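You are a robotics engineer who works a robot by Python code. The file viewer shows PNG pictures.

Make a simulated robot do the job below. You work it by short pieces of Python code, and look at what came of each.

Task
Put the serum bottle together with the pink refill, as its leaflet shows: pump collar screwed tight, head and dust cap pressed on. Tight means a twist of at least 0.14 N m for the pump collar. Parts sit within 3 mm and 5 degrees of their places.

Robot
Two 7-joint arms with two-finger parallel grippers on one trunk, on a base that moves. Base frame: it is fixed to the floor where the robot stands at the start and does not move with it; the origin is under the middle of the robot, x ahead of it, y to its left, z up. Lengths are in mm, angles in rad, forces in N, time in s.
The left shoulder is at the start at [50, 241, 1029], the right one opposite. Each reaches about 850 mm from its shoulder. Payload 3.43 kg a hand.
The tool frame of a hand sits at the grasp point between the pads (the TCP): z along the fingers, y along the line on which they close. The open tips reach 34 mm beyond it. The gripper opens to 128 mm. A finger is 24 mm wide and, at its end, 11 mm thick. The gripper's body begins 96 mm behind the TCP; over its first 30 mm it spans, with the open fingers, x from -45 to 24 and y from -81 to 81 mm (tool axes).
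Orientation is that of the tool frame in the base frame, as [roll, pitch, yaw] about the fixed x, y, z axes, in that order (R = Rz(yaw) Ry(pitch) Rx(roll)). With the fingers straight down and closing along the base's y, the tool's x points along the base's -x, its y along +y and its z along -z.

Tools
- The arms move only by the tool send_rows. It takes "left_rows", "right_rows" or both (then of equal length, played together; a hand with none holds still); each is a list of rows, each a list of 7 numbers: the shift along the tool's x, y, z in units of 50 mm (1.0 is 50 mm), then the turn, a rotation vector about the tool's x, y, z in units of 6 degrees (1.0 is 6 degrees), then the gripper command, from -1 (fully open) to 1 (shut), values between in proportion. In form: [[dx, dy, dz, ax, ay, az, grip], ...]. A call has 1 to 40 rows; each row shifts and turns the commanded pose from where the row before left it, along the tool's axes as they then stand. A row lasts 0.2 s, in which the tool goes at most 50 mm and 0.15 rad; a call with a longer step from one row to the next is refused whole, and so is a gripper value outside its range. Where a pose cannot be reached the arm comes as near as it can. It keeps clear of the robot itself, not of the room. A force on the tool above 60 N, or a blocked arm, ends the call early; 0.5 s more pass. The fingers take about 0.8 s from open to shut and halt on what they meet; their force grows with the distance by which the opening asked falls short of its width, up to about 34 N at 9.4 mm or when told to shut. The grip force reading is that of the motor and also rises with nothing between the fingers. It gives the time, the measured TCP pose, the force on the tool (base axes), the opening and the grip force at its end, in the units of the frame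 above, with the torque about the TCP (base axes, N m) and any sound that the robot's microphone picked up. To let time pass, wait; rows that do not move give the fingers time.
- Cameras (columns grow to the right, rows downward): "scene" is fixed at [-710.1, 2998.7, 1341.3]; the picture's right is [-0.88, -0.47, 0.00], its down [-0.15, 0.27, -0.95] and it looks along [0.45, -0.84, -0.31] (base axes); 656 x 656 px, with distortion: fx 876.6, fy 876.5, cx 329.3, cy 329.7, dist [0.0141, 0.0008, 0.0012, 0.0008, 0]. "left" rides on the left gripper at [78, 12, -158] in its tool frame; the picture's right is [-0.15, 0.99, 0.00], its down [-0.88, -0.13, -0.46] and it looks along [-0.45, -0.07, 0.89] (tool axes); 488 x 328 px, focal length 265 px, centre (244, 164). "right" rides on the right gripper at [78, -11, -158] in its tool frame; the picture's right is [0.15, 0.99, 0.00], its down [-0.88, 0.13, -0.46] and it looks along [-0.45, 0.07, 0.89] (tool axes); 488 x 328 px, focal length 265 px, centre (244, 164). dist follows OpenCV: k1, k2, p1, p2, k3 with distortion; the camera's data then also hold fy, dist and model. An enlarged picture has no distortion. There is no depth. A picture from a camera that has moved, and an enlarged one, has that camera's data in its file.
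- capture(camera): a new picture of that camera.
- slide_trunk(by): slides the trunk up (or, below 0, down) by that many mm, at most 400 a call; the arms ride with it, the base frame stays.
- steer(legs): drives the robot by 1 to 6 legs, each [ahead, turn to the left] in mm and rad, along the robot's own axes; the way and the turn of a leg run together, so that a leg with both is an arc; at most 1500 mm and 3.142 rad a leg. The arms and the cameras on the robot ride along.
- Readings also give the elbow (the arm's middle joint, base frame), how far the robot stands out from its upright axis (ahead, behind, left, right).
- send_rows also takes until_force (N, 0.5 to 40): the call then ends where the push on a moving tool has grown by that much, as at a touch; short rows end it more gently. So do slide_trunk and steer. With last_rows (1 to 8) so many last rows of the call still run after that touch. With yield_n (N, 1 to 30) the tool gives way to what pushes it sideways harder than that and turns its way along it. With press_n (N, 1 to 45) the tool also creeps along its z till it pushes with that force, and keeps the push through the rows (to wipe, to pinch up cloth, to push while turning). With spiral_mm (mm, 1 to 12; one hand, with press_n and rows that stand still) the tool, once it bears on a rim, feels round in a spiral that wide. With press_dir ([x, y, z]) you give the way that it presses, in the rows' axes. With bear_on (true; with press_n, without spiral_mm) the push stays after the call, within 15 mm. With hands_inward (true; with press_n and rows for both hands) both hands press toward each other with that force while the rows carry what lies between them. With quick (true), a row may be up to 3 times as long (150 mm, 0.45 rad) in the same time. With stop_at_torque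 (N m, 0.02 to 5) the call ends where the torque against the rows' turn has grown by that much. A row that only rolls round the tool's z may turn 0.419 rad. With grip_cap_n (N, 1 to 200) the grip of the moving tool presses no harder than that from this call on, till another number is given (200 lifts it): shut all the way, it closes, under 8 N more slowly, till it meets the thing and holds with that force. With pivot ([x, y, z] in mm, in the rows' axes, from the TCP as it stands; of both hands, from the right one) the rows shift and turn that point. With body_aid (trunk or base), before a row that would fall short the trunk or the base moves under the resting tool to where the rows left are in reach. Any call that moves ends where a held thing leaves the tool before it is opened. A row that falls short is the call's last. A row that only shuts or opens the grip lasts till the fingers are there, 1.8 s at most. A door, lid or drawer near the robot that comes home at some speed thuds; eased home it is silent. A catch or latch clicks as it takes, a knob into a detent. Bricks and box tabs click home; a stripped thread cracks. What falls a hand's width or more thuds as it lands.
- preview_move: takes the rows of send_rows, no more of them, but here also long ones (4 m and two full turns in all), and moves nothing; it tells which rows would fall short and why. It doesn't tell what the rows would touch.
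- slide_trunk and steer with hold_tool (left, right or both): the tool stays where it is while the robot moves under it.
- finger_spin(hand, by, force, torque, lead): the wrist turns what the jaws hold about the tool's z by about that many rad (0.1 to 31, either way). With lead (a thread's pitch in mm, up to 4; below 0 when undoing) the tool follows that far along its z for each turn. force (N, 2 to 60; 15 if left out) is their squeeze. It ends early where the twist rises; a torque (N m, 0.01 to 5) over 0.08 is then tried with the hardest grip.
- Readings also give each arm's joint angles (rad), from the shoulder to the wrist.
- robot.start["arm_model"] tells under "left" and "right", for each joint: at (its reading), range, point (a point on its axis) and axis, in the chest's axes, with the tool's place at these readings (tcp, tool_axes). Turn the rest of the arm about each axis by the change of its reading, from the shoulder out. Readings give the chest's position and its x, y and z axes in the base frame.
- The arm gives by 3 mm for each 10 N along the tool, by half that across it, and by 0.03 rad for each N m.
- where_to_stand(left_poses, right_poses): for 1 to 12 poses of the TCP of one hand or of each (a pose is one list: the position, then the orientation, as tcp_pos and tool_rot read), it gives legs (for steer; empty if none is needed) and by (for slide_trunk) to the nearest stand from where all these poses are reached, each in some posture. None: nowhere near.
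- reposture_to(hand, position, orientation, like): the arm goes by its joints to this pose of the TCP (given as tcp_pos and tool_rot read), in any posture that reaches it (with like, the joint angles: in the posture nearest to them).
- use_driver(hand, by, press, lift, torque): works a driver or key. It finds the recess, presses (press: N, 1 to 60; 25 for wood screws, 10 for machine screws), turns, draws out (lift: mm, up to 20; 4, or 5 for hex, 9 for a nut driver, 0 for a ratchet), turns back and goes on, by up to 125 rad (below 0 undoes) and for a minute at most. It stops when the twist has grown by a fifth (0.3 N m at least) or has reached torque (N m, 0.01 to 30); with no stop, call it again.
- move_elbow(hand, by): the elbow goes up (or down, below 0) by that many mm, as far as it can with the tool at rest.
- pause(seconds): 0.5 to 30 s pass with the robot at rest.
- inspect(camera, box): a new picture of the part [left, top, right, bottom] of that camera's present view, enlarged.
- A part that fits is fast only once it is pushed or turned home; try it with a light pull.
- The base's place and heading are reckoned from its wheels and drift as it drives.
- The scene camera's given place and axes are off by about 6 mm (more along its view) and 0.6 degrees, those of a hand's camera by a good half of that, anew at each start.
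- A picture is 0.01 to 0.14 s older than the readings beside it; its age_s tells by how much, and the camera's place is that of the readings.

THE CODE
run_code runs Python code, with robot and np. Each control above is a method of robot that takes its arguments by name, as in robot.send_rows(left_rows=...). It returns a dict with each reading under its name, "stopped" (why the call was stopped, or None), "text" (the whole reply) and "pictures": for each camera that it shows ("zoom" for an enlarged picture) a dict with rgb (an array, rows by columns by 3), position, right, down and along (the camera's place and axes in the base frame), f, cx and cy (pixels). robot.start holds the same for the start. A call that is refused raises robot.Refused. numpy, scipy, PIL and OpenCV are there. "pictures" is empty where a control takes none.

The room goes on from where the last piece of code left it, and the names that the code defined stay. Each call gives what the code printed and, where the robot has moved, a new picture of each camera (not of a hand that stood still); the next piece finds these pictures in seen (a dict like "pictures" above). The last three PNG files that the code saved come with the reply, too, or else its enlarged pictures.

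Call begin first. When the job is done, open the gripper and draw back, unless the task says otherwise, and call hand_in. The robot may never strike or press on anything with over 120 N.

Request:
begin()

```text
The code runs in /workdir/runs/start0.
clock: 0.0
left_tcp_pos: [352.0, 264.9, 1078.1]
left_tool_rot: [-3.141, 0.0, 3.141]
left_force: [0.1, 0.5, 0.1]
left_torque: [0.03, 0.01, 0.01]
left_opening: 127.9
left_grip_force: 0.1
left_joint angles: [-0.232, 2.381, 0.771, 1.777, -0.705, 1.723, -2.443]
left_elbow: [117.8, 444.6, 1256.2]
right_tcp_pos: [372.4, -29.2, 1135.9]
right_tool_rot: [3.14, 0.001, -3.141]
right_force: [-1.0, 1.1, -0.1]
right_torque: [-0.01, -0.01, 0.01]
right_opening: 127.9
right_grip_force: 0.1
right_joint angles: [2.288, 0.188, -1.412, 1.262, -0.929, 2.011, -1.859]
right_elbow: [281.8, -280.2, 1235.5]
trunk travel left (down, up): [-200.0, 201.0]
robot x, y, heading: [1.2, -3.2, 0.001]
stands out: [416.0, 280.0, 519.0, 346.0]
chest position: [-0.4, -0.2, 1029.6]
chest axes: [[1.0, 0.0, 0.0], [0.0, 1.0, 0.0], [0.0, 0.0, 1.0]]
at 0 s; pictures: scene, right, left
```

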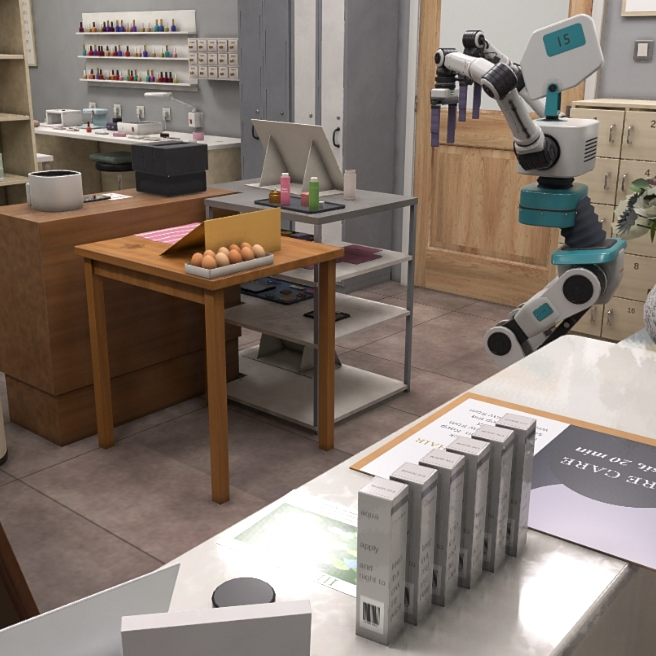

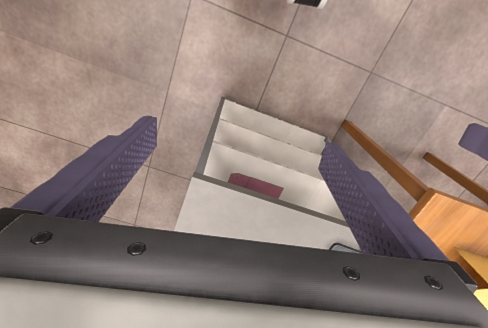

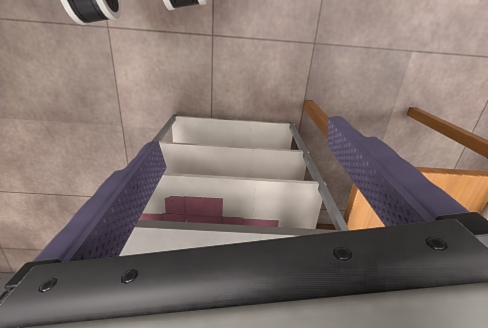

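```python
print(robot.start.keys())
for k,v in robot.start.items():
    if k not in('pictures','text'): print(k,v)
for c,p in robot.start['pictures'].items():
    print(c,{k:v for k,v in p.items() if k!='rgb'})
r=robot.inspect(camera='scene',box=[240,105,380,245])
print(r['text'])
```

```text
dict_keys(['stopped', 'text', 'clock', 'left_tcp_pos', 'left_tool_rot', 'left_force', 'left_torque', 'left_opening', 'left_grip_force', 'left_joint angles', 'left_elbow', 'right_tcp_pos', 'right_tool_rot', 'right_force', 'right_torque', 'right_opening', 'right_grip_force', 'right_joint angles', 'right_elbow', 'trunk travel left (down, up)', 'robot x, y, heading', 'stands out', 'chest position', 'chest axes', 'pictures', 'arm_model'])
stopped None
clock 0.0
left_tcp_pos [352.0, 264.9, 1078.1]
left_tool_rot [-3.141, 0.0, 3.141]
left_force [0.1, 0.5, 0.1]
left_torque [0.03, 0.01, 0.01]
left_opening 127.9
left_grip_force 0.1
left_joint angles [-0.232, 2.381, 0.771, 1.777, -0.705, 1.723, -2.443]
left_elbow [117.8, 444.6, 1256.2]
right_tcp_pos [372.4, -29.2, 1135.9]
right_tool_rot [3.14, 0.001, -3.141]
right_force [-1.0, 1.1, -0.1]
right_torque [-0.01, -0.01, 0.01]
right_opening 127.9
right_grip_force 0.1
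right_joint angles [2.288, 0.188, -1.412, 1.262, -0.929, 2.011, -1.859]
right_elbow [281.8, -280.2, 1235.5]
trunk travel left (down, up) [-200.0, 201.0]
robot x, y, heading [1.2, -3.2, 0.001]
stands out [416.0, 280.0, 519.0, 346.0]
chest position [-0.4, -0.2, 1029.6]
chest axes [[1.0, 0.0, 0.0], [0.0, 1.0, 0.0], [0.0, 0.0, 1.0]]
arm_model {'left': {'at': [-0.23143, 2.38133, 0.77056, 1.77744, -0.70511, 1.72264, -2.44346], 'range': [[-1.15192, 2.96706], [-0.40143, 2.56563], [-2.56563, 2.56563], [0.03491, 2.51327], [-2.86234, 2.86234], [-2.00713, 2.00713], [-3.00197, 3.00197]], 'point': [[50.0, 176.7, 0.0], [50.0, 241.1, 0.0], [65.5, 305.2, 65.6], [117.7, 444.7, 224.7], [196.9, 395.1, 254.3], [351.4, 265.5, 285.2], [351.4, 265.4, 230.2]], 'axis': [[0.0, -1.0, 0.0], [0.9734, 0.0, -0.2293], [-0.1662, -0.6891, -0.7054], [0.5646, 0.52, -0.641], [-0.7571, 0.6354, -0.1515], [0.6429, 0.766, -0.0003], [0.0001, 0.0004, 1.0]], 'slides': [False, False, False, False, False, False, False], 'tcp': [351.4, 265.4, 49.2], 'tool_axes': [[-1.0, 0.0002, 0.0001], [0.0002, 1.0, -0.0004], [-0.0001, -0.0004, -1.0]]}, 'right': {'at': [2.28882, 0.18902, -1.41145, 1.26222, -0.92782, 2.00992, -1.85947], 'range': [[-1.15192, 2.96706], [-0.40143, 2.56563], [-2.56563, 2.56563], [0.03491, 2.51327], [-2.86234, 2.86234], [-2.00713, 2.00713], [-3.00197, 3.00197]], 'point': [[50.0, -176.8, 0.0], [50.0, -241.2, 0.0], [118.8, -258.6, 60.1], [280.0, -280.0, 205.1], [318.7, -206.3, 256.9], [371.4, -29.4, 343.9], [371.4, -29.3, 288.9]], 'axis': [[0.0, -1.0, 0.0], [0.6578, 0.0, -0.7532], [0.7397, -0.1879, 0.6461], [-0.672, -0.1558, 0.724], [0.2584, 0.8669, 0.4263], [-0.9584, 0.2856, 0.0001], [0.0003, 0.0013, -1.0]], 'slides': [False, False, False, False, False, False, False], 'tcp': [371.5, -29.1, 107.9], 'tool_axes':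 [[-1.0, 0.0009, -0.0003], [0.0009, 1.0, 0.0013], [0.0003, 0.0013, -1.0]]}}
scene {'position': array([-710.1, 2998.7, 1341.3]), 'right': array([-0.8831, -0.4692,  0.    ]), 'down': array([-0.146 ,  0.2747, -0.9504]), 'along': array([ 0.4459, -0.8393, -0.3111]), 'f': 876.6, 'cx': 329.3, 'cy': 329.7, 'fy': 876.5, 'dist': array([0.0141, 0.0008, 0.0012, 0.0008, 0.    ]), 'model': 'radial', 'age_s': 0.12}
right {'position': array([ 293.3,  -40.8, 1295.5]), 'right': array([-0.1454,  0.9893,  0.002 ]), 'down': array([0.8805, 0.1284, 0.4563]), 'along': array([ 0.4512,  0.0682, -0.8898]), 'f': 265.4, 'cx': 244.0, 'cy': 164.0, 'age_s': 0.118}
left {'position': array([ 273.1,  276.1, 1237.2]), 'right': array([ 1.471e-01,  9.891e-01, -7.000e-04]), 'down': array([ 0.8797, -0.1305,  0.4572]), 'along': array([ 0.4521, -0.0678, -0.8893]), 'f': 265.4, 'cx': 244.0, 'cy': 164.0, 'age_s': 0.098}
4.69 times; it has an f, cx and cy of its own
at 0 s; pictures: 002_zoom.png
```

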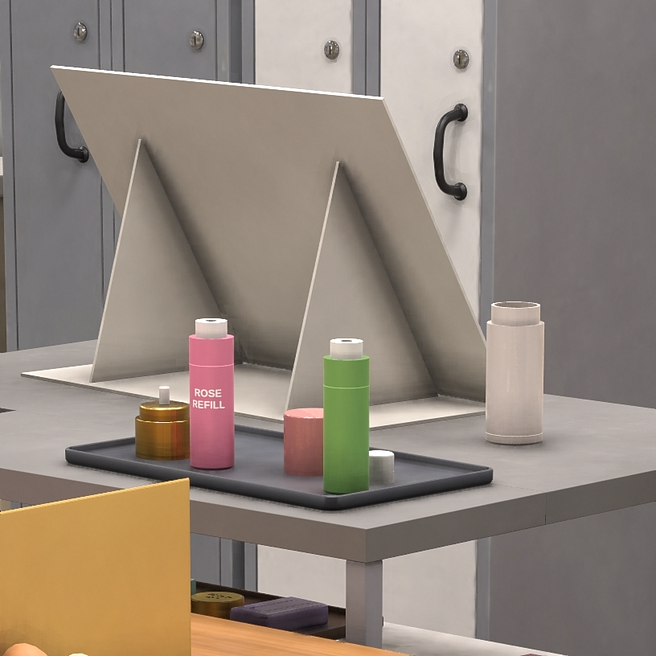

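```python
from scipy.spatial.transform import Rotation as Rot
import cv2
from PIL import Image
np.set_printoptions(precision=3,suppress=True,linewidth=150)
def ray(p,u,v):
    x=(u-p['cx'])/p['f']; y=(v-p['cy'])/p.get('fy',p['f'])
    if 'dist' in p and p['dist'] is not None:
        K=np.array([[p['f'],0,p['cx']],[0,p.get('fy',p['f']),p['cy']],[0,0,1]])
        x,y=cv2.undistortPoints(np.array([[[u,v]]],float),K,np.array(p['dist']))[0,0]
    d=np.array(p['along'])+x*np.array(p['right'])+y*np.array(p['down'])
    return np.array(p['position'],float),d/np.linalg.norm(d)
def onz(p,u,v,z):
    o,d=ray(p,u,v); return o+d*(z-o[2])/d[2]
def tri(*obs):
    A=np.zeros((3,3));b=np.zeros(3);rs=[]
    for p,u,v in obs:
        o,d=ray(p,u,v);M=np.eye(3)-np.outer(d,d);A+=M;b+=M@o;rs.append((o,M))
    X=np.linalg.solve(A,b)
    return X,[round(float(np.linalg.norm(M@(X-o))),1) for o,M in rs]
def proj(p,X):
    d=np.array(X,float)-p['position']; z=d@p['along']
    return np.array([p['cx']+p['f']*(d@p['right'])/z,p['cy']+p.get('fy',p['f'])*(d@p['down'])/z])
S=robot.start['pictures']; Z0=r['pictures']['zoom']
print({k:v for k,v in Z0.items() if k!='rgb'})
print(tri((S['scene'],417,198),(S['right'],193,177)))
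print(tri((S['scene'],410,385),(S['right'],224,98)))
for z in (780,800,820,840):
    print(z,[onz(Z0,u,v,z) for u,v in [(514,438),(211,465),(346,488),(163,455),(305,472),(382,482),(365,530),(22,373),(487,412)]])
```

```text
{'position': array([-710.1, 2998.7, 1341.3]), 'right': array([-0.883, -0.469,  0.   ]), 'down': array([-0.146,  0.275, -0.95 ]), 'along': array([ 0.446, -0.839, -0.311]), 'f': 4108.5, 'cx': 418.4, 'cy': 1053.1, 'age_s': 0.12}
(array([ 580.275, -112.447,  784.528]), [18.2, 18.2])
(array([582.937, -95.468,  16.234]), [20.7, 20.7])
780 [array([776.874,  34.977, 780.   ]), array([929.57 , 257.457, 780.   ]), array([788.366, 295.123, 780.   ]), array([986.206, 236.388, 780.   ]), array([849.561, 249.963, 780.   ]), array([776.388, 260.008, 780.   ]), array([695.313, 435.188, 780.   ]), array([1316.711,  -65.587,  780.   ]), array([855.004, -69.879, 780.   ])]
800 [array([723.89 , 140.579, 800.   ]), array([871.146, 355.132, 800.   ]), array([734.973, 391.456, 800.   ]), array([925.764, 334.813, 800.   ]), array([793.988, 347.905, 800.   ]), array([723.422, 357.592, 800.   ]), array([645.236, 526.53 , 800.   ]), array([1244.493,   43.598,  800.   ]), array([799.237,  39.459, 800.   ])]
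820 [array([670.907, 246.181, 820.   ]), array([812.722, 452.807, 820.   ]), array([681.58 , 487.789, 820.   ]), array([865.322, 433.239, 820.   ]), array([738.415, 445.847, 820.   ]), array([670.456, 455.176, 820.   ]), array([595.159, 617.872, 820.   ]), array([1172.274,  152.783,  820.   ]), array([743.47 , 148.798, 820.   ])]
840 [array([617.924, 351.783, 840.   ]), array([754.298, 550.481, 840.   ]), array([628.188, 584.121, 840.   ]), array([804.88 , 531.664, 840.   ]), array([682.842, 543.789, 840.   ]), array([617.49, 552.76, 840.  ]), array([545.082, 709.214, 840.   ]), array([1100.056,  261.969,  840.   ]), array([687.703, 258.136, 840.   ])]
at 0 s; pictures: none, as the robot has not moved
```

```python
ST={'last':robot.start}
def upd(r):
    if 'left_tcp_pos' in r: ST['last']=r
    return r
def pose(h):
    r=ST['last']; return np.array(r[h+'_tcp_pos'],float),Rot.from_euler('xyz',r[h+'_tool_rot']).as_matrix()
GR={'left':-1.0,'right':-1.0}
def mkrows(p0,R0,p1,R1,g,step=40,astep=0.13,n=None):
    rv=Rot.from_matrix(R0.T@R1).as_rotvec()
    if n is None: n=int(max(1,np.ceil(np.linalg.norm(p1-p0)/step),np.ceil(np.linalg.norm(rv)/astep)))
    rows=[];R=R0.copy();dR=Rot.from_rotvec(rv/n).as_matrix()
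    for i in range(n):
        rows.append(list(R.T@(p1-p0)/n/50)+list(rv/n/np.radians(6))+[g]); R=R@dR
    return [[float(x) for x in r] for r in rows]
def show(r,hs=('left','right')):
    print('t',r.get('clock'),'stopped',r.get('stopped'))
    for h in hs:
        print(' ',h,r[h+'_tcp_pos'],r[h+'_tool_rot'],'F',r[h+'_force'],'T',r[h+'_torque'],'open',r[h+'_opening'],'gf',r[h+'_grip_force'],'q',r[h+'_joint angles'])
def goto(h,p=None,R=None,g=None,step=40,astep=0.13,n=None,quiet=False,**kw):
    p0,R0=pose(h)
    p=p0 if p is None else np.array(p,float); R=R0 if R is None else R
    if g is not None: GR[h]=g
    rows=mkrows(p0,R0,p,R,GR[h],step,astep,n)
    for i in range(0,len(rows),40):
        r=upd(robot.send_rows(**{h+'_rows':rows[i:i+40]},**kw))
        if r['stopped']: break
    if not quiet: show(r,(h,))
    return r
def prev(h,p,R):
    p0,R0=pose(h)
    rows=mkrows(p0,R0,np.array(p,float),R,GR[h])
    return robot.preview_move(**{h+'_rows':rows[:40]})['text']
RD=np.diag([-1.,1,-1])
def Rz(a): return Rot.from_euler('z',a,degrees=True).as_matrix()
def Ry(a): return Rot.from_euler('y',a,degrees=True).as_matrix()
def Rx(a): return Rot.from_euler('x',a,degrees=True).as_matrix()
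def eul(R): return [float(x) for x in Rot.from_matrix(R).as_euler('xyz')]
print(prev('left',[500,265,1150],Ry(-30)@RD))
print(prev('right',[520,-200,1150],Rz(20)@Ry(-30)@RD))
```

```text
every row is in reach
every row is in reach
at 0 s; pictures: scene
```

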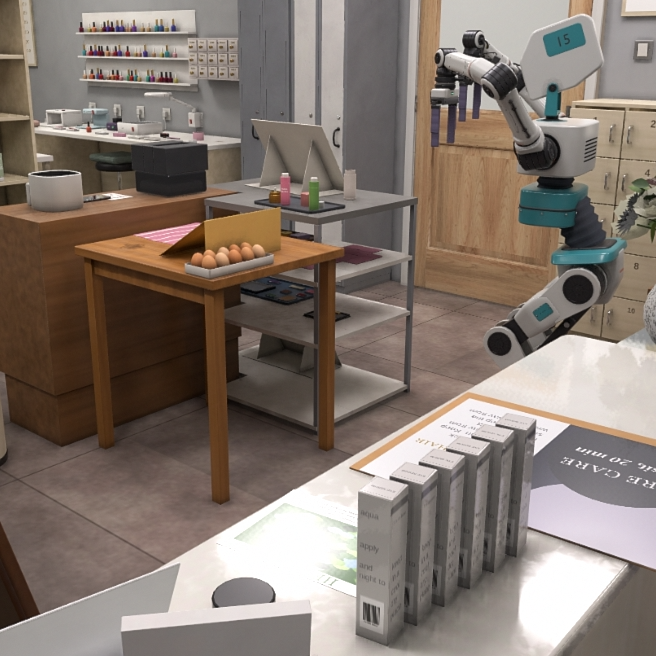

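```python
r=goto('left',[500,265,1150],Ry(-30)@RD)
r=goto('right',[520,-200,1150],Rz(20)@Ry(-30)@RD)
```

```text
t 1.5 stopped None
  left [498.4, 266.3, 1150.9] [3.138, 0.522, 3.139] F [1.3, 0.0, 0.8] T [-0.01, -0.01, -0.02] open 127.9 gf 0.0 q [-0.382, 2.431, 0.949, 1.538, -1.077, 1.457, -2.501]
t 3.2 stopped None
  right [519.3, -199.1, 1151.8] [3.139, 0.525, -2.787] F [-0.2, 0.0, -0.8] T [0.0, 0.01, -0.01] open 127.9 gf 0.1 q [2.304, 0.707, -1.566, 1.44, -1.283, 1.63, -2.688]
at 3 s; pictures: scene, right, left
```

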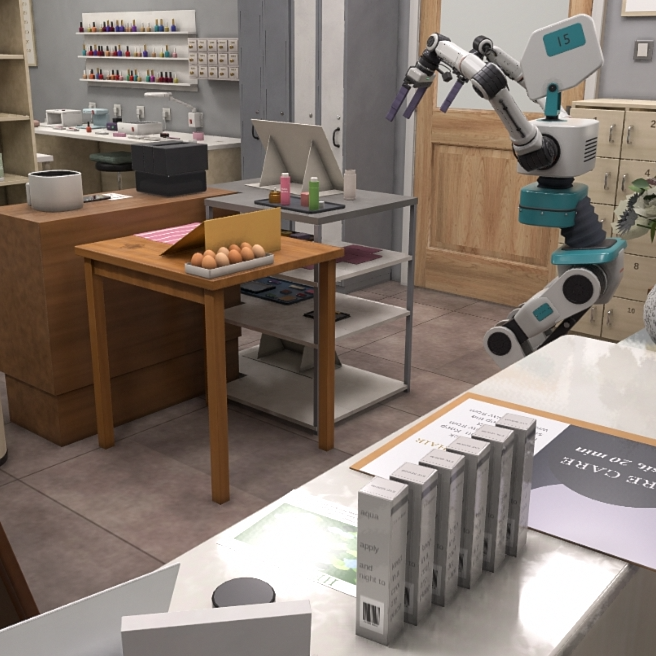

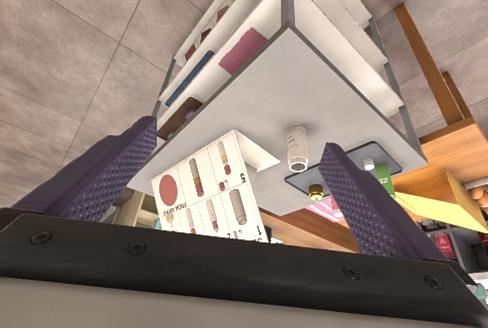

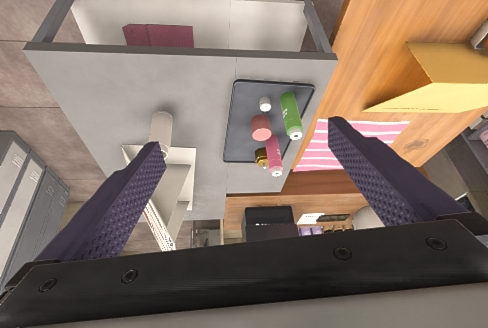

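```python
A=dict(seen)
print('cart near right',tri((A['right'],290,26),(A['left'],24,48)))
print('cart near left',tri((A['right'],427,163),(A['left'],337,59)))
print('bottle top',tri((A['right'],298,164),(Z0,515,305)))
print('green top',tri((A['left'],296,135),(Z0,346,341)))
print('pink top',tri((A['left'],277,172),(Z0,211,321)))
print('leaf corner',tri((A['right'],236,129),(A['left'],122,146)))
print('leaf corner far',onz(A['right'],151,180,790))
print(prev('right',[700,-450,1030],Rz(52)@Ry(-62)@RD))
```

```text
cart near right (array([ 583.445, -103.989,  801.519]), [3.2, 3.2])
cart near left (array([708.662, 452.555, 805.006]), [5.5, 5.5])
bottle top (array([776.489,  56.026, 902.828]), [16.1, 16.1])
green top (array([766.955, 349.28 , 910.223]), [13.5, 13.5])
pink top (array([903.673, 309.026, 910.134]), [11.8, 11.8])
leaf corner (array([857.723, -71.147, 816.6  ]), [2.5, 2.5])
leaf corner far [1319.577 -199.768  790.   ]
right hand would fall short: row 3, 4, 5, 6, 7, 8, 9 (row 3: joint 7 at its end (1 is at the shoulder); short by 20.0 mm and 0.052 rad; no clear posture reaches the last pose from here; it does with the base 100.0 mm ahead and 0.0 to the left and the trunk moved by 150.0; it does with the tool turned by [-0.157, -0.192, -0.454] rad about the base axes; with body_aid the robot looks for a place from which the rows are in reach)
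at 3 s; pictures: scene
```

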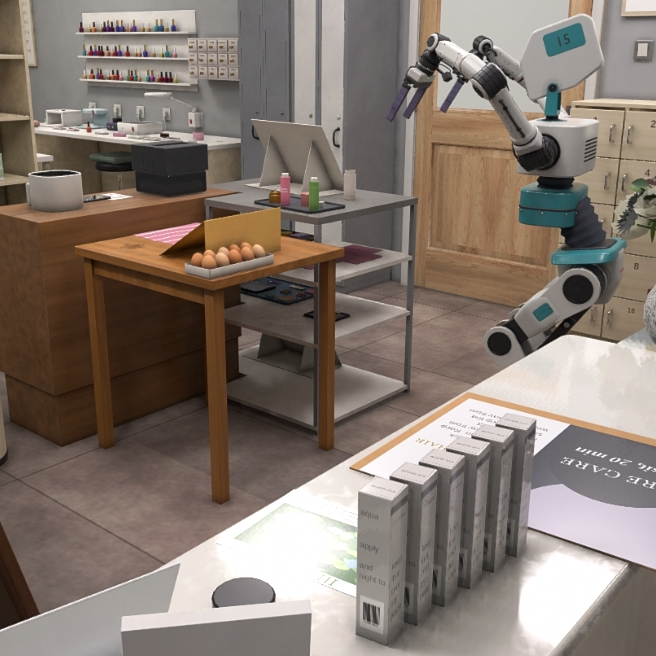

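```python
RF=np.diag([1.,-1,-1])   # fingers down, camera on far (+x) side
def Rlook(yaw,tilt,flip=True): # tilt: 0 fingers down, 90 horizontal
    return Rz(yaw)@Ry(-tilt)@(RF if flip else RD)
p0,R0=pose('right')
R1=R0@Rz(90); 
rows=mkrows(p0,R0,p0,R1,-1,astep=0.4)+mkrows(p0,R1,p0,R1@Rz(90),-1,astep=0.4)
rows+=mkrows(p0,R1@Rz(90),np.array([700,-420,1080.]),Rlook(45,85),-1)
print(robot.preview_move(right_rows=rows)['text'])
```

```text
every row is in reach
at 3 s; pictures: scene
```

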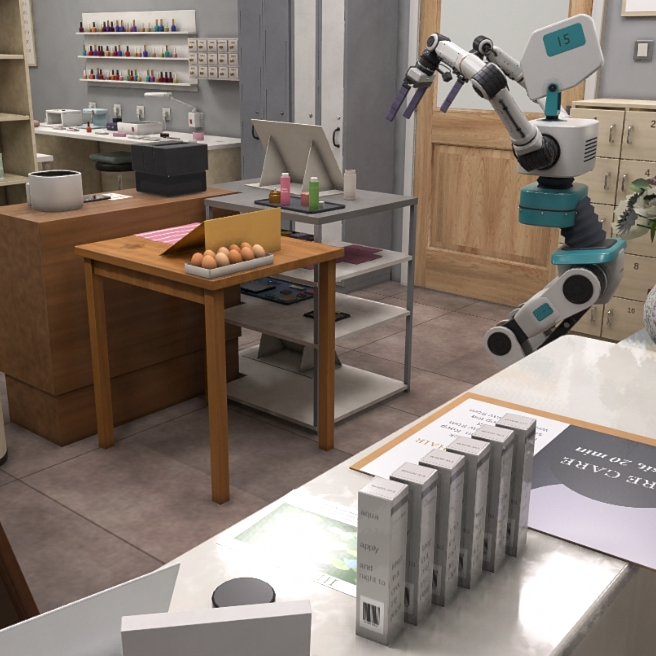

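```python
r=upd(robot.send_rows(right_rows=rows)); show(r)
```

```text
t 7.1 stopped None
  left [498.1, 265.8, 1150.9] [3.138, 0.523, 3.14] F [-0.6, 0.1, -0.2] T [-0.01, 0.0, 0.05] open 127.9 gf 0.1 q [-0.38, 2.431, 0.948, 1.543, -1.077, 1.454, -2.498]
  right [700.3, -420.7, 1079.2] [3.105, -1.484, 0.817] F [0.0, -0.3, 0.3] T [0.01, -0.01, -0.03] open 127.9 gf 0.0 q [1.642, 0.885, -1.346, 0.559, -0.398, 1.15, -1.328]
at 7 s; pictures: scene, right
```

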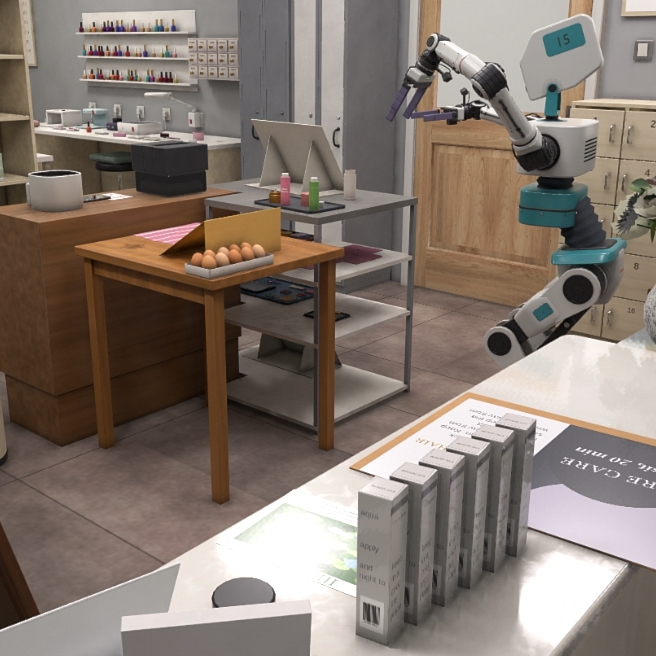

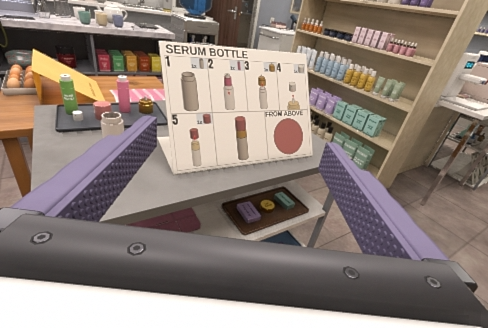

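```python
B=dict(seen)
r=robot.inspect(camera='right',box=[145,35,325,180])
Image.fromarray(r['pictures']['zoom']['rgb']).save('l0.png')
r=robot.inspect(camera='right',box=[160,50,250,115])
Image.fromarray(r['pictures']['zoom']['rgb']).resize((976,704),Image.LANCZOS).save('l1.png')
r=robot.inspect(camera='right',box=[235,55,320,120])
Image.fromarray(r['pictures']['zoom']['rgb']).resize((976,704),Image.LANCZOS).save('l2.png')
```

```text
at 7 s; pictures: l0.png, l1.png, l2.png
```

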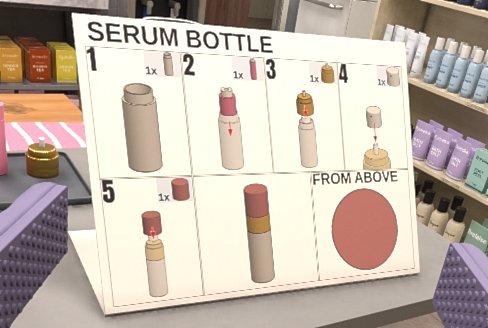

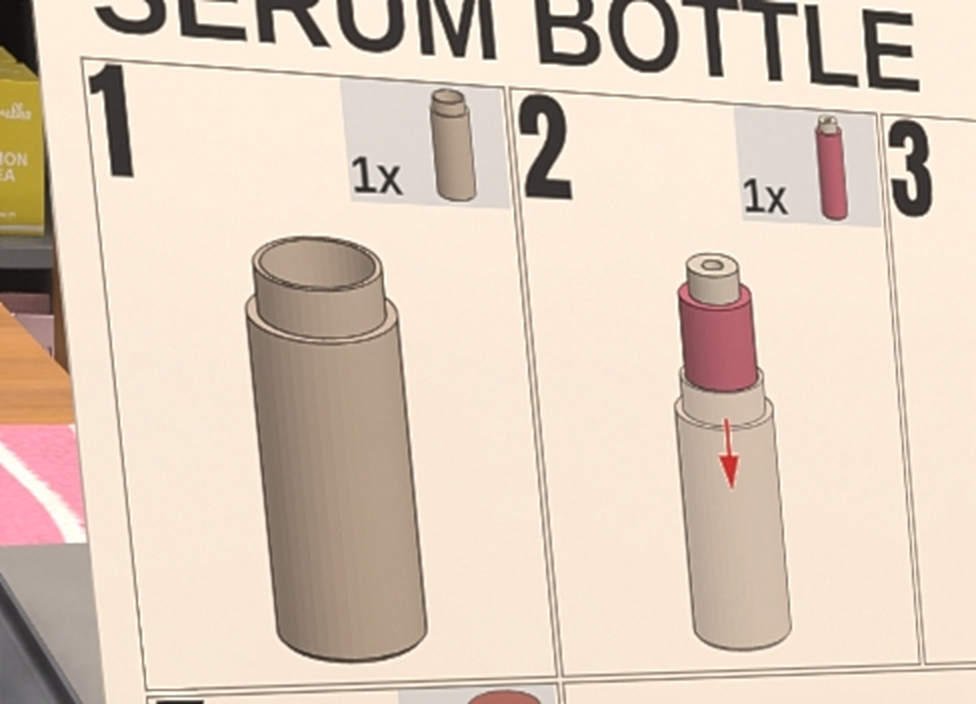

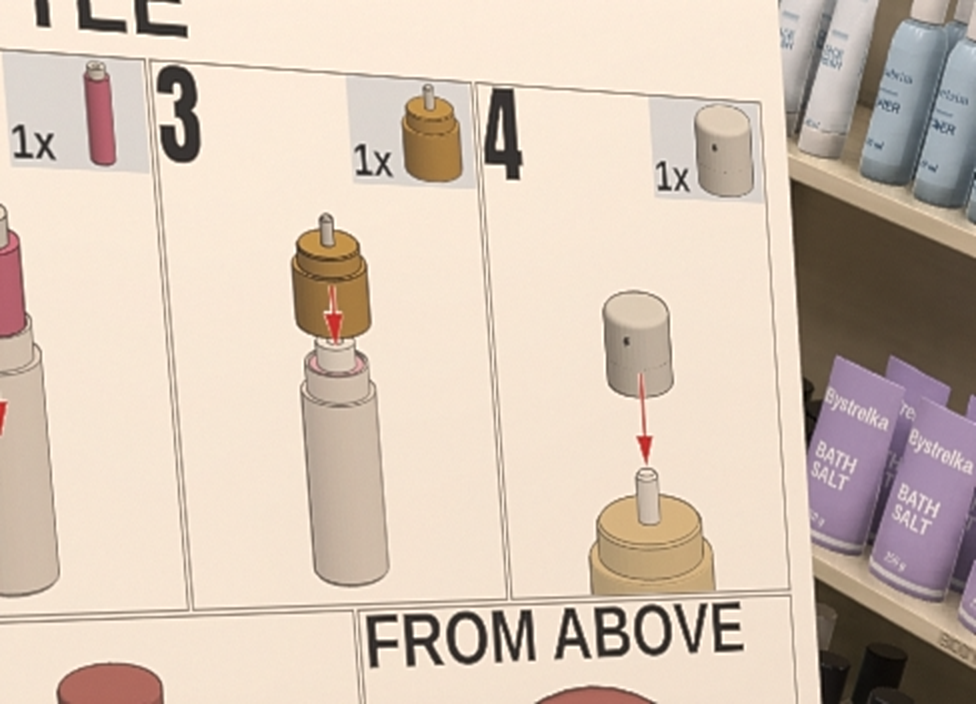

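```python
def zoom(cam,box,name=None,scale=2):
    r=robot.inspect(camera=cam,box=[int(x) for x in box]); p=r['pictures']['zoom']
    if scale!=1:
        p=dict(p); im=Image.fromarray(p['rgb']); im=im.resize((im.width*scale,im.height*scale),Image.BICUBIC)
        p['rgb']=np.array(im); p['f']*=scale; p['cx']=(p['cx']+0.5)*scale-0.5; p['cy']=(p['cy']+0.5)*scale-0.5
        if 'fy' in p: p['fy']*=scale
    if name: Image.fromarray(p['rgb']).save(name+'.png')
    return p
z1=zoom('right',[170,108,270,175],'l0')
z2=zoom('right',[50,65,165,142],'l1')
z3=zoom('left',[140,70,320,190],'l2')
print({k:v for k,v in z2.items() if k!='rgb'},z2['rgb'].shape)
```

```text
{'position': array([ 583.7, -520.7, 1171.8]), 'right': array([ 0.705, -0.693,  0.149]), 'down': array([-0.281, -0.466, -0.839]), 'along': array([ 0.651,  0.55 , -0.524]), 'f': 2252.4, 'cx': 1646.9, 'cy': 841.9, 'age_s': 0.106} (656, 976, 3)
at 7 s; pictures: l0.png, l1.png, l2.png
```

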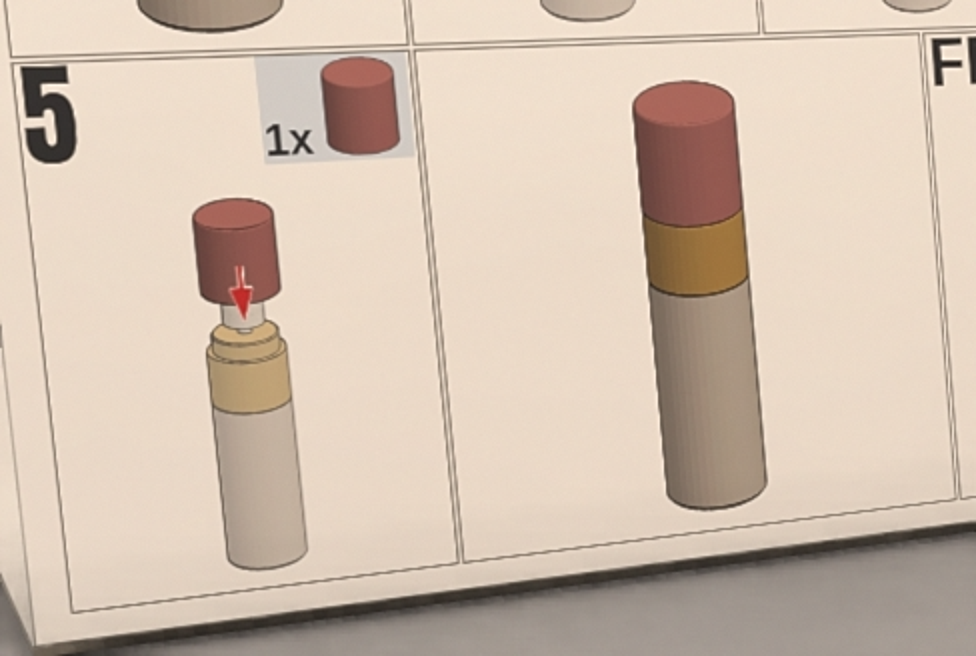

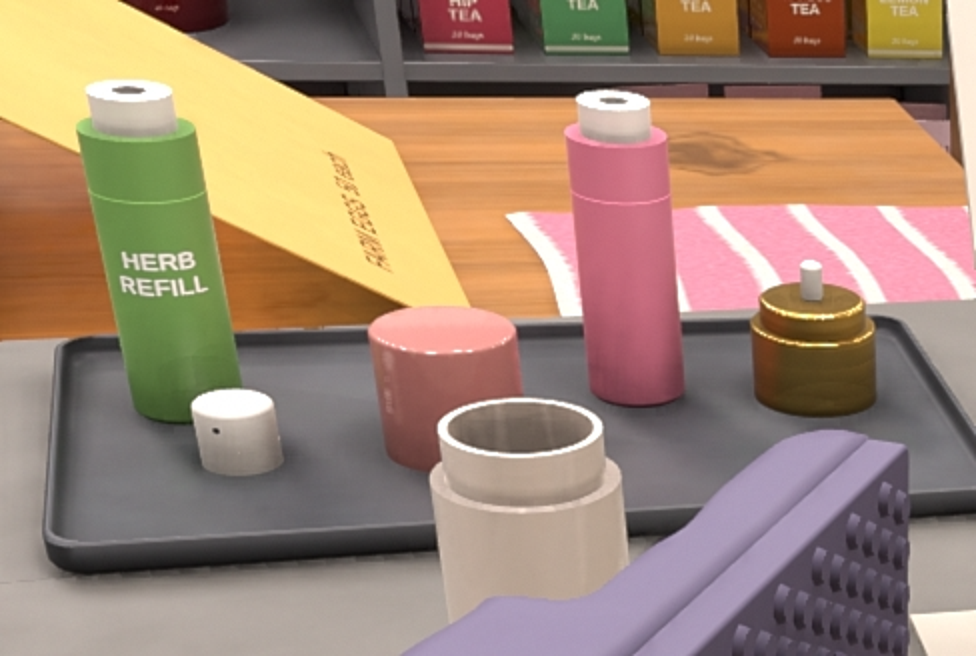

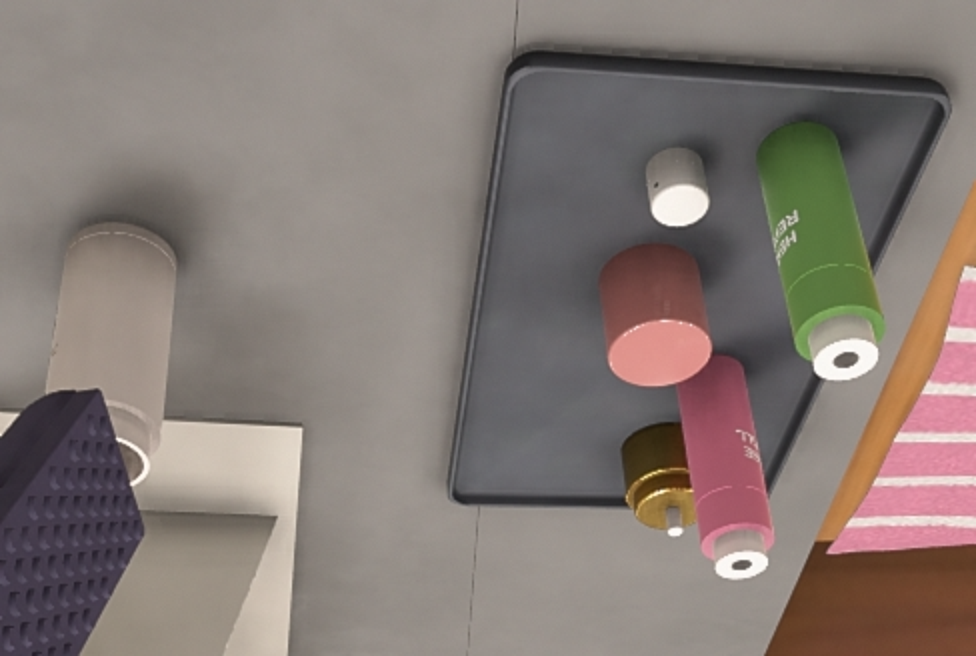

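```python
for n,a,b in [('green',(129,91),(846,359)),('pink',(614,101),(741,565)),('head',(233,403),(680,205)),('cap',(442,329),(660,353)),('stem',(810,264),(675,532))]:
    print(n,tri((z2,*a),(z3,*b)))
print('bottle',tri((z2,521,427),(A['right'],298,164)))
for n,(u,v) in dict(t1=(520,55),t2=(945,85),t3=(452,500),lf=(302,427),bot=(120,262)).items(): print(n,onz(z3,u,v,808))
print(tri((B['right'],159,41),(Z0,383,98)),tri((B['right'],305,53),(Z0,52,67)))
```

```text
green (array([783.557, 352.503, 914.454]), [0.9, 0.9])
pink (array([924.632, 309.407, 914.233]), [0.6, 0.6])
head (array([783.43 , 300.961, 824.137]), [1.4, 1.4])
cap (array([847.902, 285.297, 847.169]), [1.1, 1.1])
stem (array([982.406, 282.164, 856.001]), [0.7, 0.7])
bottle (array([792.777,  64.67 , 908.363]), [1.1, 1.1])
t1 [707.687 246.695 808.   ]
t2 [753.7   409.641 808.   ]
t3 [995.075 164.328 808.   ]
lf [912.977 103.987 808.   ]
bot [782.668  61.636 808.   ]
(array([ 896.607,   41.053, 1056.241]), [12.0, 12.0]) (array([1285.854,  -77.809, 1056.204]), [10.7, 10.7])
at 7 s; pictures: none, as the robot has not moved
```

```python
print('table leg',onz(S['left'],308,101,0),onz(S['left'],412,109,0),onz(S['scene'],326,449,0),onz(S['scene'],220,501,0))
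print('cart legs',onz(S['left'],176,117,0),onz(S['left'],293,123,0))
print('robot bits',onz(S['left'],90,24,450),onz(S['left'],185,8,50))
HD=-12.7
L=[[982,282,860]+eul(Rz(HD)@RF),[925,309,1030]+eul(Rz(HD)@RF),[740,130,1060]+eul(Rz(HD)@RF),[783,301,840]+eul(Rz(HD)@RF)]
Rr=[[740,130,855]+eul(Rlook(HD+60,70)),[790,65,855]+eul(Rlook(HD+60,70))]
w=robot.where_to_stand(left_poses=L,right_poses=Rr);print(w['text'])
r=goto('right',[380,-250,1120],Rlook(10,30))
p0,R0=pose('left')
R1=R0@Rz(90); 
rows=mkrows(p0,R0,p0,R1,-1,astep=0.4)+mkrows(p0,R1,p0,R1@Rz(90),-1,astep=0.4)
rows+=mkrows(p0,R1@Rz(90),np.array([380,250,1120.]),Rlook(0,30),-1)
t=robot.preview_move(left_rows=rows)['text'];print(t)
if 'every row' in t: r=upd(robot.send_rows(left_rows=rows)); show(r); print(r['stands out'])
```

```text
table leg [618.663 526.137   0.   ] [ 729.167 1011.705    0.   ] [597.744 561.472   0.   ] [ 714.524 1034.458    0.   ]
cart legs [ 602.935 -104.099    0.   ] [715.577 450.038   0.   ]
robot bits [ 205.32  -122.973  450.   ] [172.945  59.782  50.   ]
legs: [[0.0, 0.244], [309.2, 0.0], [0.0, -0.768]]
by: 100.0
t 9.8 stopped None
  right [378.1, -251.0, 1120.1] [3.136, -0.522, 0.17] F [0.0, -0.2, 0.2] T [-0.02, 0.02, -0.02] open 127.9 gf 0.0 q [2.534, 1.054, -1.587, 1.995, -1.164, 1.749, 0.845]
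left hand would fall short: row 2, 3, 4, 5, 6, 7, 8, 9, 10, 11, 12 (row 2: joint 7 at its end (1 is at the shoulder); short by 1.0 mm and 0.157 rad; another posture of the arm reaches the last pose; with body_aid the robot looks for a place from which the rows are in reach)
at 10 s; pictures: scene, right
```

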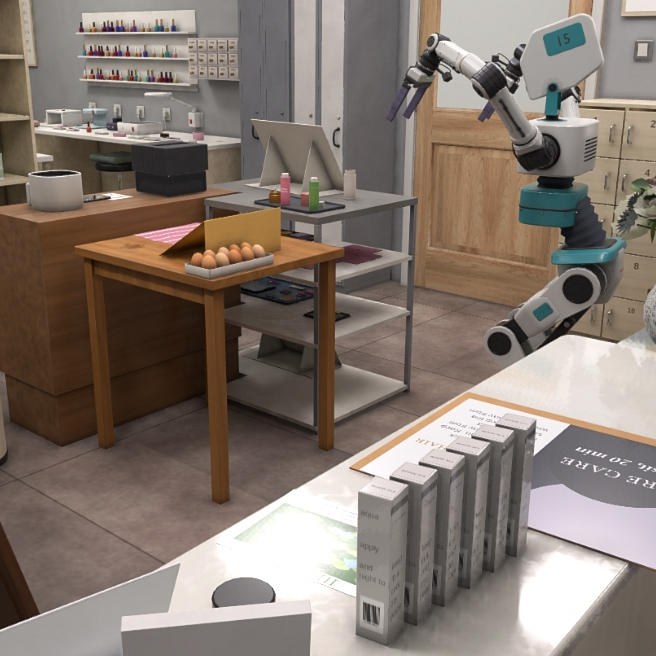

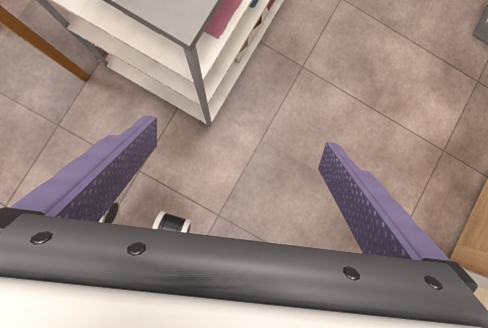

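```python
p0,R0=pose('left')
R1=R0@Rz(-90); 
rows=mkrows(p0,R0,p0,R1,-1,astep=0.4)+mkrows(p0,R1,p0,R1@Rz(-90),-1,astep=0.4)
rows+=mkrows(p0,R1@Rz(-90),np.array([380,250,1120.]),Rlook(0,30),-1)
t=robot.preview_move(left_rows=rows)['text'];print(t)
if 'every row' in t: r=upd(robot.send_rows(left_rows=rows)); show(r); print(r['stands out'])
O=np.array([583,-104.]);U=Rz(HD)[:2,0];V=Rz(HD)[:2,1]
def uv(u,v,z): return np.array([*(O+u*U+v*V),z])
def touv(p): d=np.array(p[:2])-O; return np.array([d@U,d@V,p[2]])
r=upd(robot.slide_trunk(by=80)); print(r['stands out'],r['chest position'])
tg=uv(-520,245,0); x,y,h=r['robot x, y, heading']; a=np.arctan2(tg[1]-y,tg[0]-x); d=np.hypot(tg[1]-y,tg[0]-x)
print(tg,a,d)
r=upd(robot.steer(legs=[[0,float(a-h)],[float(d),0],[0,float(np.radians(HD)-a)]])); print(r['text'])
```

```text
every row is in reach
t 12.6 stopped None
  left [379.2, 250.2, 1118.4] [3.142, -0.533, 0.001] F [0.8, 1.1, -0.1] T [0.02, 0.0, -0.02] open 127.9 gf 0.2 q [-0.101, 2.238, 0.932, 2.012, -1.026, 1.499, 0.904]
  right [377.3, -250.1, 1120.4] [3.139, -0.518, 0.172] F [0.6, -0.4, -0.1] T [-0.01, -0.03, -0.01] open 127.9 gf 0.1 q [2.532, 1.051, -1.585, 1.986, -1.161, 1.751, 0.84]
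[417.0, 280.0, 547.0, 562.0]
[417.0, 280.0, 548.0, 563.0] [-0.1, -1.3, 1109.6]
[129.584 249.326   0.   ] 1.1004508679688296 283.28769575401236
clock: 22.2
left_tcp_pos: [551.1, 413.0, 1198.3]
left_tool_rot: [3.141, -0.528, -0.224]
left_force: [0.1, 0.3, 0.2]
left_torque: [0.01, -0.01, -0.01]
left_opening: 127.9
left_grip_force: 0.2
left_joint angles: [-0.113, 2.234, 0.942, 2.011, -1.028, 1.506, 0.908]
left_elbow: [315.1, 699.3, 1309.1]
right_tcp_pos: [438.4, -73.9, 1200.0]
right_tool_rot: [3.138, -0.519, -0.051]
right_force: [-0.8, 0.8, 0.6]
right_torque: [-0.04, 0.01, -0.01]
right_opening: 127.9
right_grip_force: 0.1
right_joint angles: [2.555, 1.052, -1.613, 1.99, -1.155, 1.738, 0.838]
right_elbow: [157.9, -266.4, 1250.5]
trunk travel left (down, up): [-280.0, 121.0]
robot x, y, heading: [127.2, 252.9, -0.221]
stands out: [416.0, 280.0, 547.0, 563.0]
chest position: [126.1, 254.4, 1108.6]
chest axes: [[0.9752, -0.2212, 0.0], [0.2212, 0.9752, 0.0], [0.0, 0.0, 1.0]]
at 22 s; pictures: scene, right, left
```

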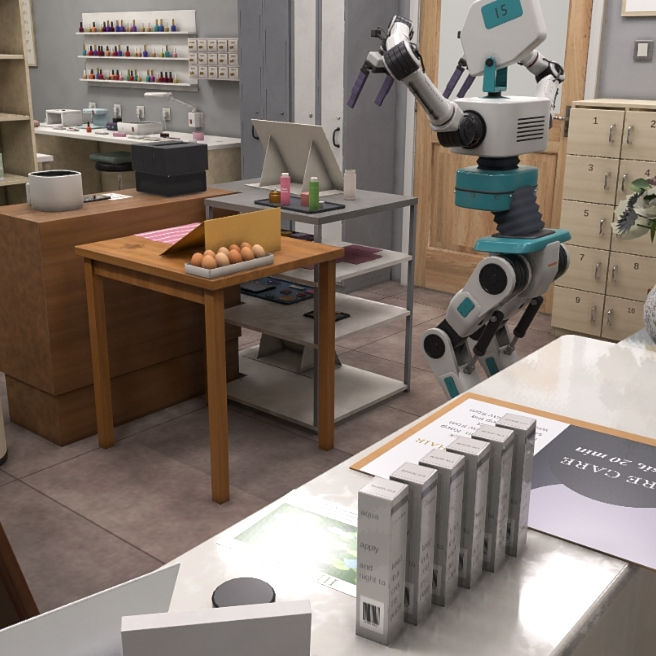

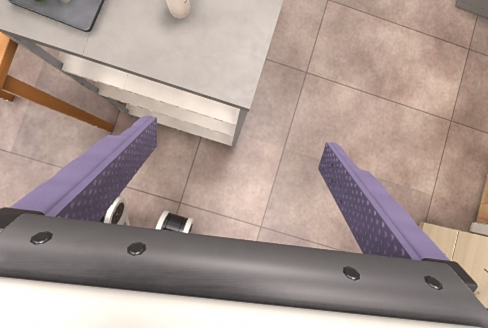

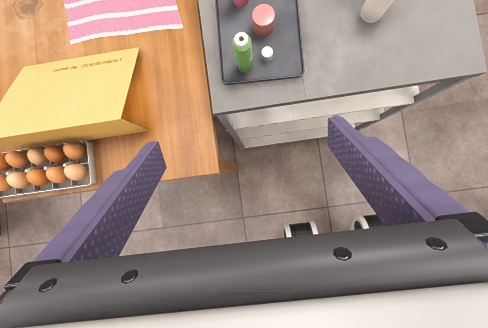

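```python
C=dict(seen)
print('cart corners',touv(onz(C['left'],214,112,803)),touv(onz(C['left'],486,70,803)),touv(onz(C['right'],249,106,803)))
print('cart corner tri',tri((C['left'],486,70),(C['right'],249,106)))
for z in (720,760): print('table',touv(onz(C['left'],219,173,z)),touv(onz(C['scene'],344,250,z)))
print('knees',tri((C['left'],301,226),(C['right'],115,205)),tri((C['left'],372,218),(C['right'],175,217)))
for z in (350,450): print([touv(onz(C['left'],u,v,z)) for u,v in [(301,222),(368,215)]],[touv(onz(C['right'],u,v,z)) for u,v in [(118,197),(176,212)]])
print(touv([127,253,0]))
```

```text
cart corners [ -1.567 573.963 803.   ] [  1.955   2.663 803.   ] [  0.949   0.161 803.   ]
cart corner tri (array([ 585.299, -104.394,  799.858]), [0.5, 0.5])
table [-133.117  593.348  720.   ] [-214.503  659.794  720.   ]
table [-134.62   586.733  760.   ] [-325.823  793.882  760.   ]
knees (array([298.682, 336.474, 336.049]), [13.1, 13.1]) (array([270.416,  99.901, 412.052]), [2.8, 2.8])
[array([-343.355,  367.629,  350.   ]), array([-346.545,  120.149,  350.   ])] [array([-353.202,  361.435,  350.   ]), array([-346.056,  140.262,  350.   ])]
[array([-325.234,  379.095,  450.   ]), array([-328.113,  155.771,  450.   ])] [array([-334.325,  326.93 ,  450.   ]), array([-327.874,  127.298,  450.   ])]
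[-523.329  248.016    0.   ]
at 22 s; pictures: none, as the robot has not moved
```

```python
r=upd(robot.steer(legs=[[210,0]])); show(r); print(r['robot x, y, heading'],touv(r['chest position']))
```

```text
t 24.1 stopped None
  left [757.2, 366.4, 1197.9] [3.141, -0.528, -0.222] F [-0.2, -0.2, 0.6] T [0.0, 0.02, 0.01] open 127.9 gf 0.1 q [-0.113, 2.234, 0.944, 2.011, -1.028, 1.506, 0.908]
  right [645.6, -120.9, 1200.9] [3.138, -0.519, -0.049] F [0.0, 0.1, -0.2] T [0.0, 0.03, 0.03] open 127.9 gf 0.1 q [2.555, 1.052, -1.613, 1.99, -1.155, 1.738, 0.838]
[330.5, 207.4, -0.221] [-312.451  248.386 1108.9  ]
at 24 s; pictures: scene, right, left
```

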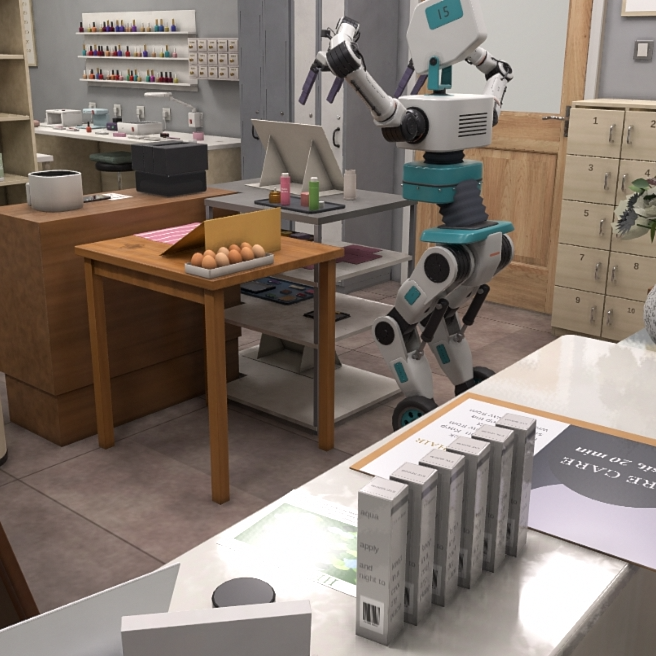

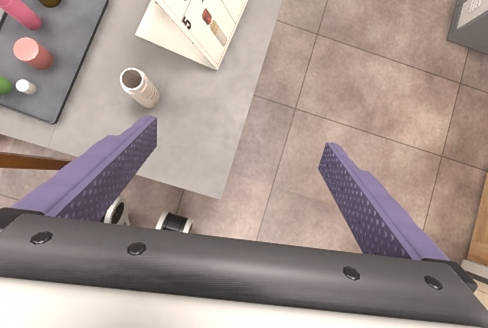

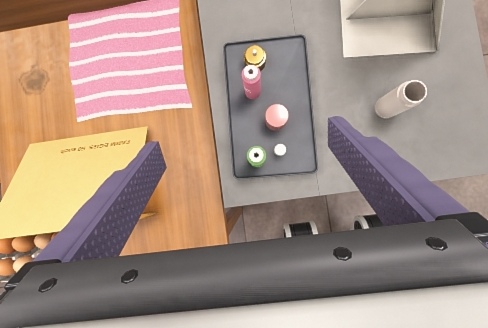

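```python
P=dict(green=np.array([783.6,352.5,914.4]),pink=np.array([924.6,309.4,914.2]),head=np.array([783.4,301,824]),cap=np.array([848,285.3,847]),stem=np.array([982.4,282.2,856]),bottle=np.array([792.8,64.7,908]))
for n,p in dict(collar=[982,282,850],collarup=[982,282,1000],pink=[925,309,1060],head=[783,301,835]).items():
    print(n,prev('left',p,Rlook(HD,0)))
r=goto('left',uv(190,470,1010),Rlook(HD,10))
def zat(cam,X,half,name=None,scale=2,pic=None):
    p=pic if pic is not None else robot.capture(camera=cam)['pictures'][cam]
    u,v=proj(p,X); H,W=p['rgb'].shape[:2]
    hw=half*W/H
    l=min(max(0,u-hw),W-2*hw); t=min(max(0,v-half),H-2*half)
    return zoom(cam,[round(l),round(t),round(l+2*hw),round(t+2*half)],name,scale)
a=zat('left',P['pink'],30,'l0'); b=zat('left',P['green'],30,'l1')
```

```text
collar left hand would fall short: row 9, 10, 11 (row 9: joint 1, 2 at its end (1 is at the shoulder); short by 11.0 mm and 0.017 rad; another posture of the arm reaches the last pose; with body_aid the robot looks for a place from which the rows are in reach)
collarup left hand would fall short: row 7, 8 (row 7: joint 1, 2 at its end (1 is at the shoulder); short by 27.0 mm and 0.052 rad; another posture of the arm reaches the last pose; with body_aid the robot looks for a place from which the rows are in reach)
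pink left hand would fall short: row 6 (row 6: joint 1, 2 at its end (1 is at the shoulder); short by 13.0 mm and 0.035 rad; another posture of the arm reaches the last pose; with body_aid the robot looks for a place from which the rows are in reach)
head every row is in reach
t 25.9 stopped None
  left [870.6, 312.0, 1008.4] [-3.141, -0.175, -0.219] F [0.6, 0.5, 0.2] T [-0.01, 0.01, 0.04] open 127.9 gf 0.0 q [-0.754, 2.498, 0.86, 1.7, -1.087, 1.257, 0.799]
at 26 s; pictures: scene, left, l0.png, l1.png
```

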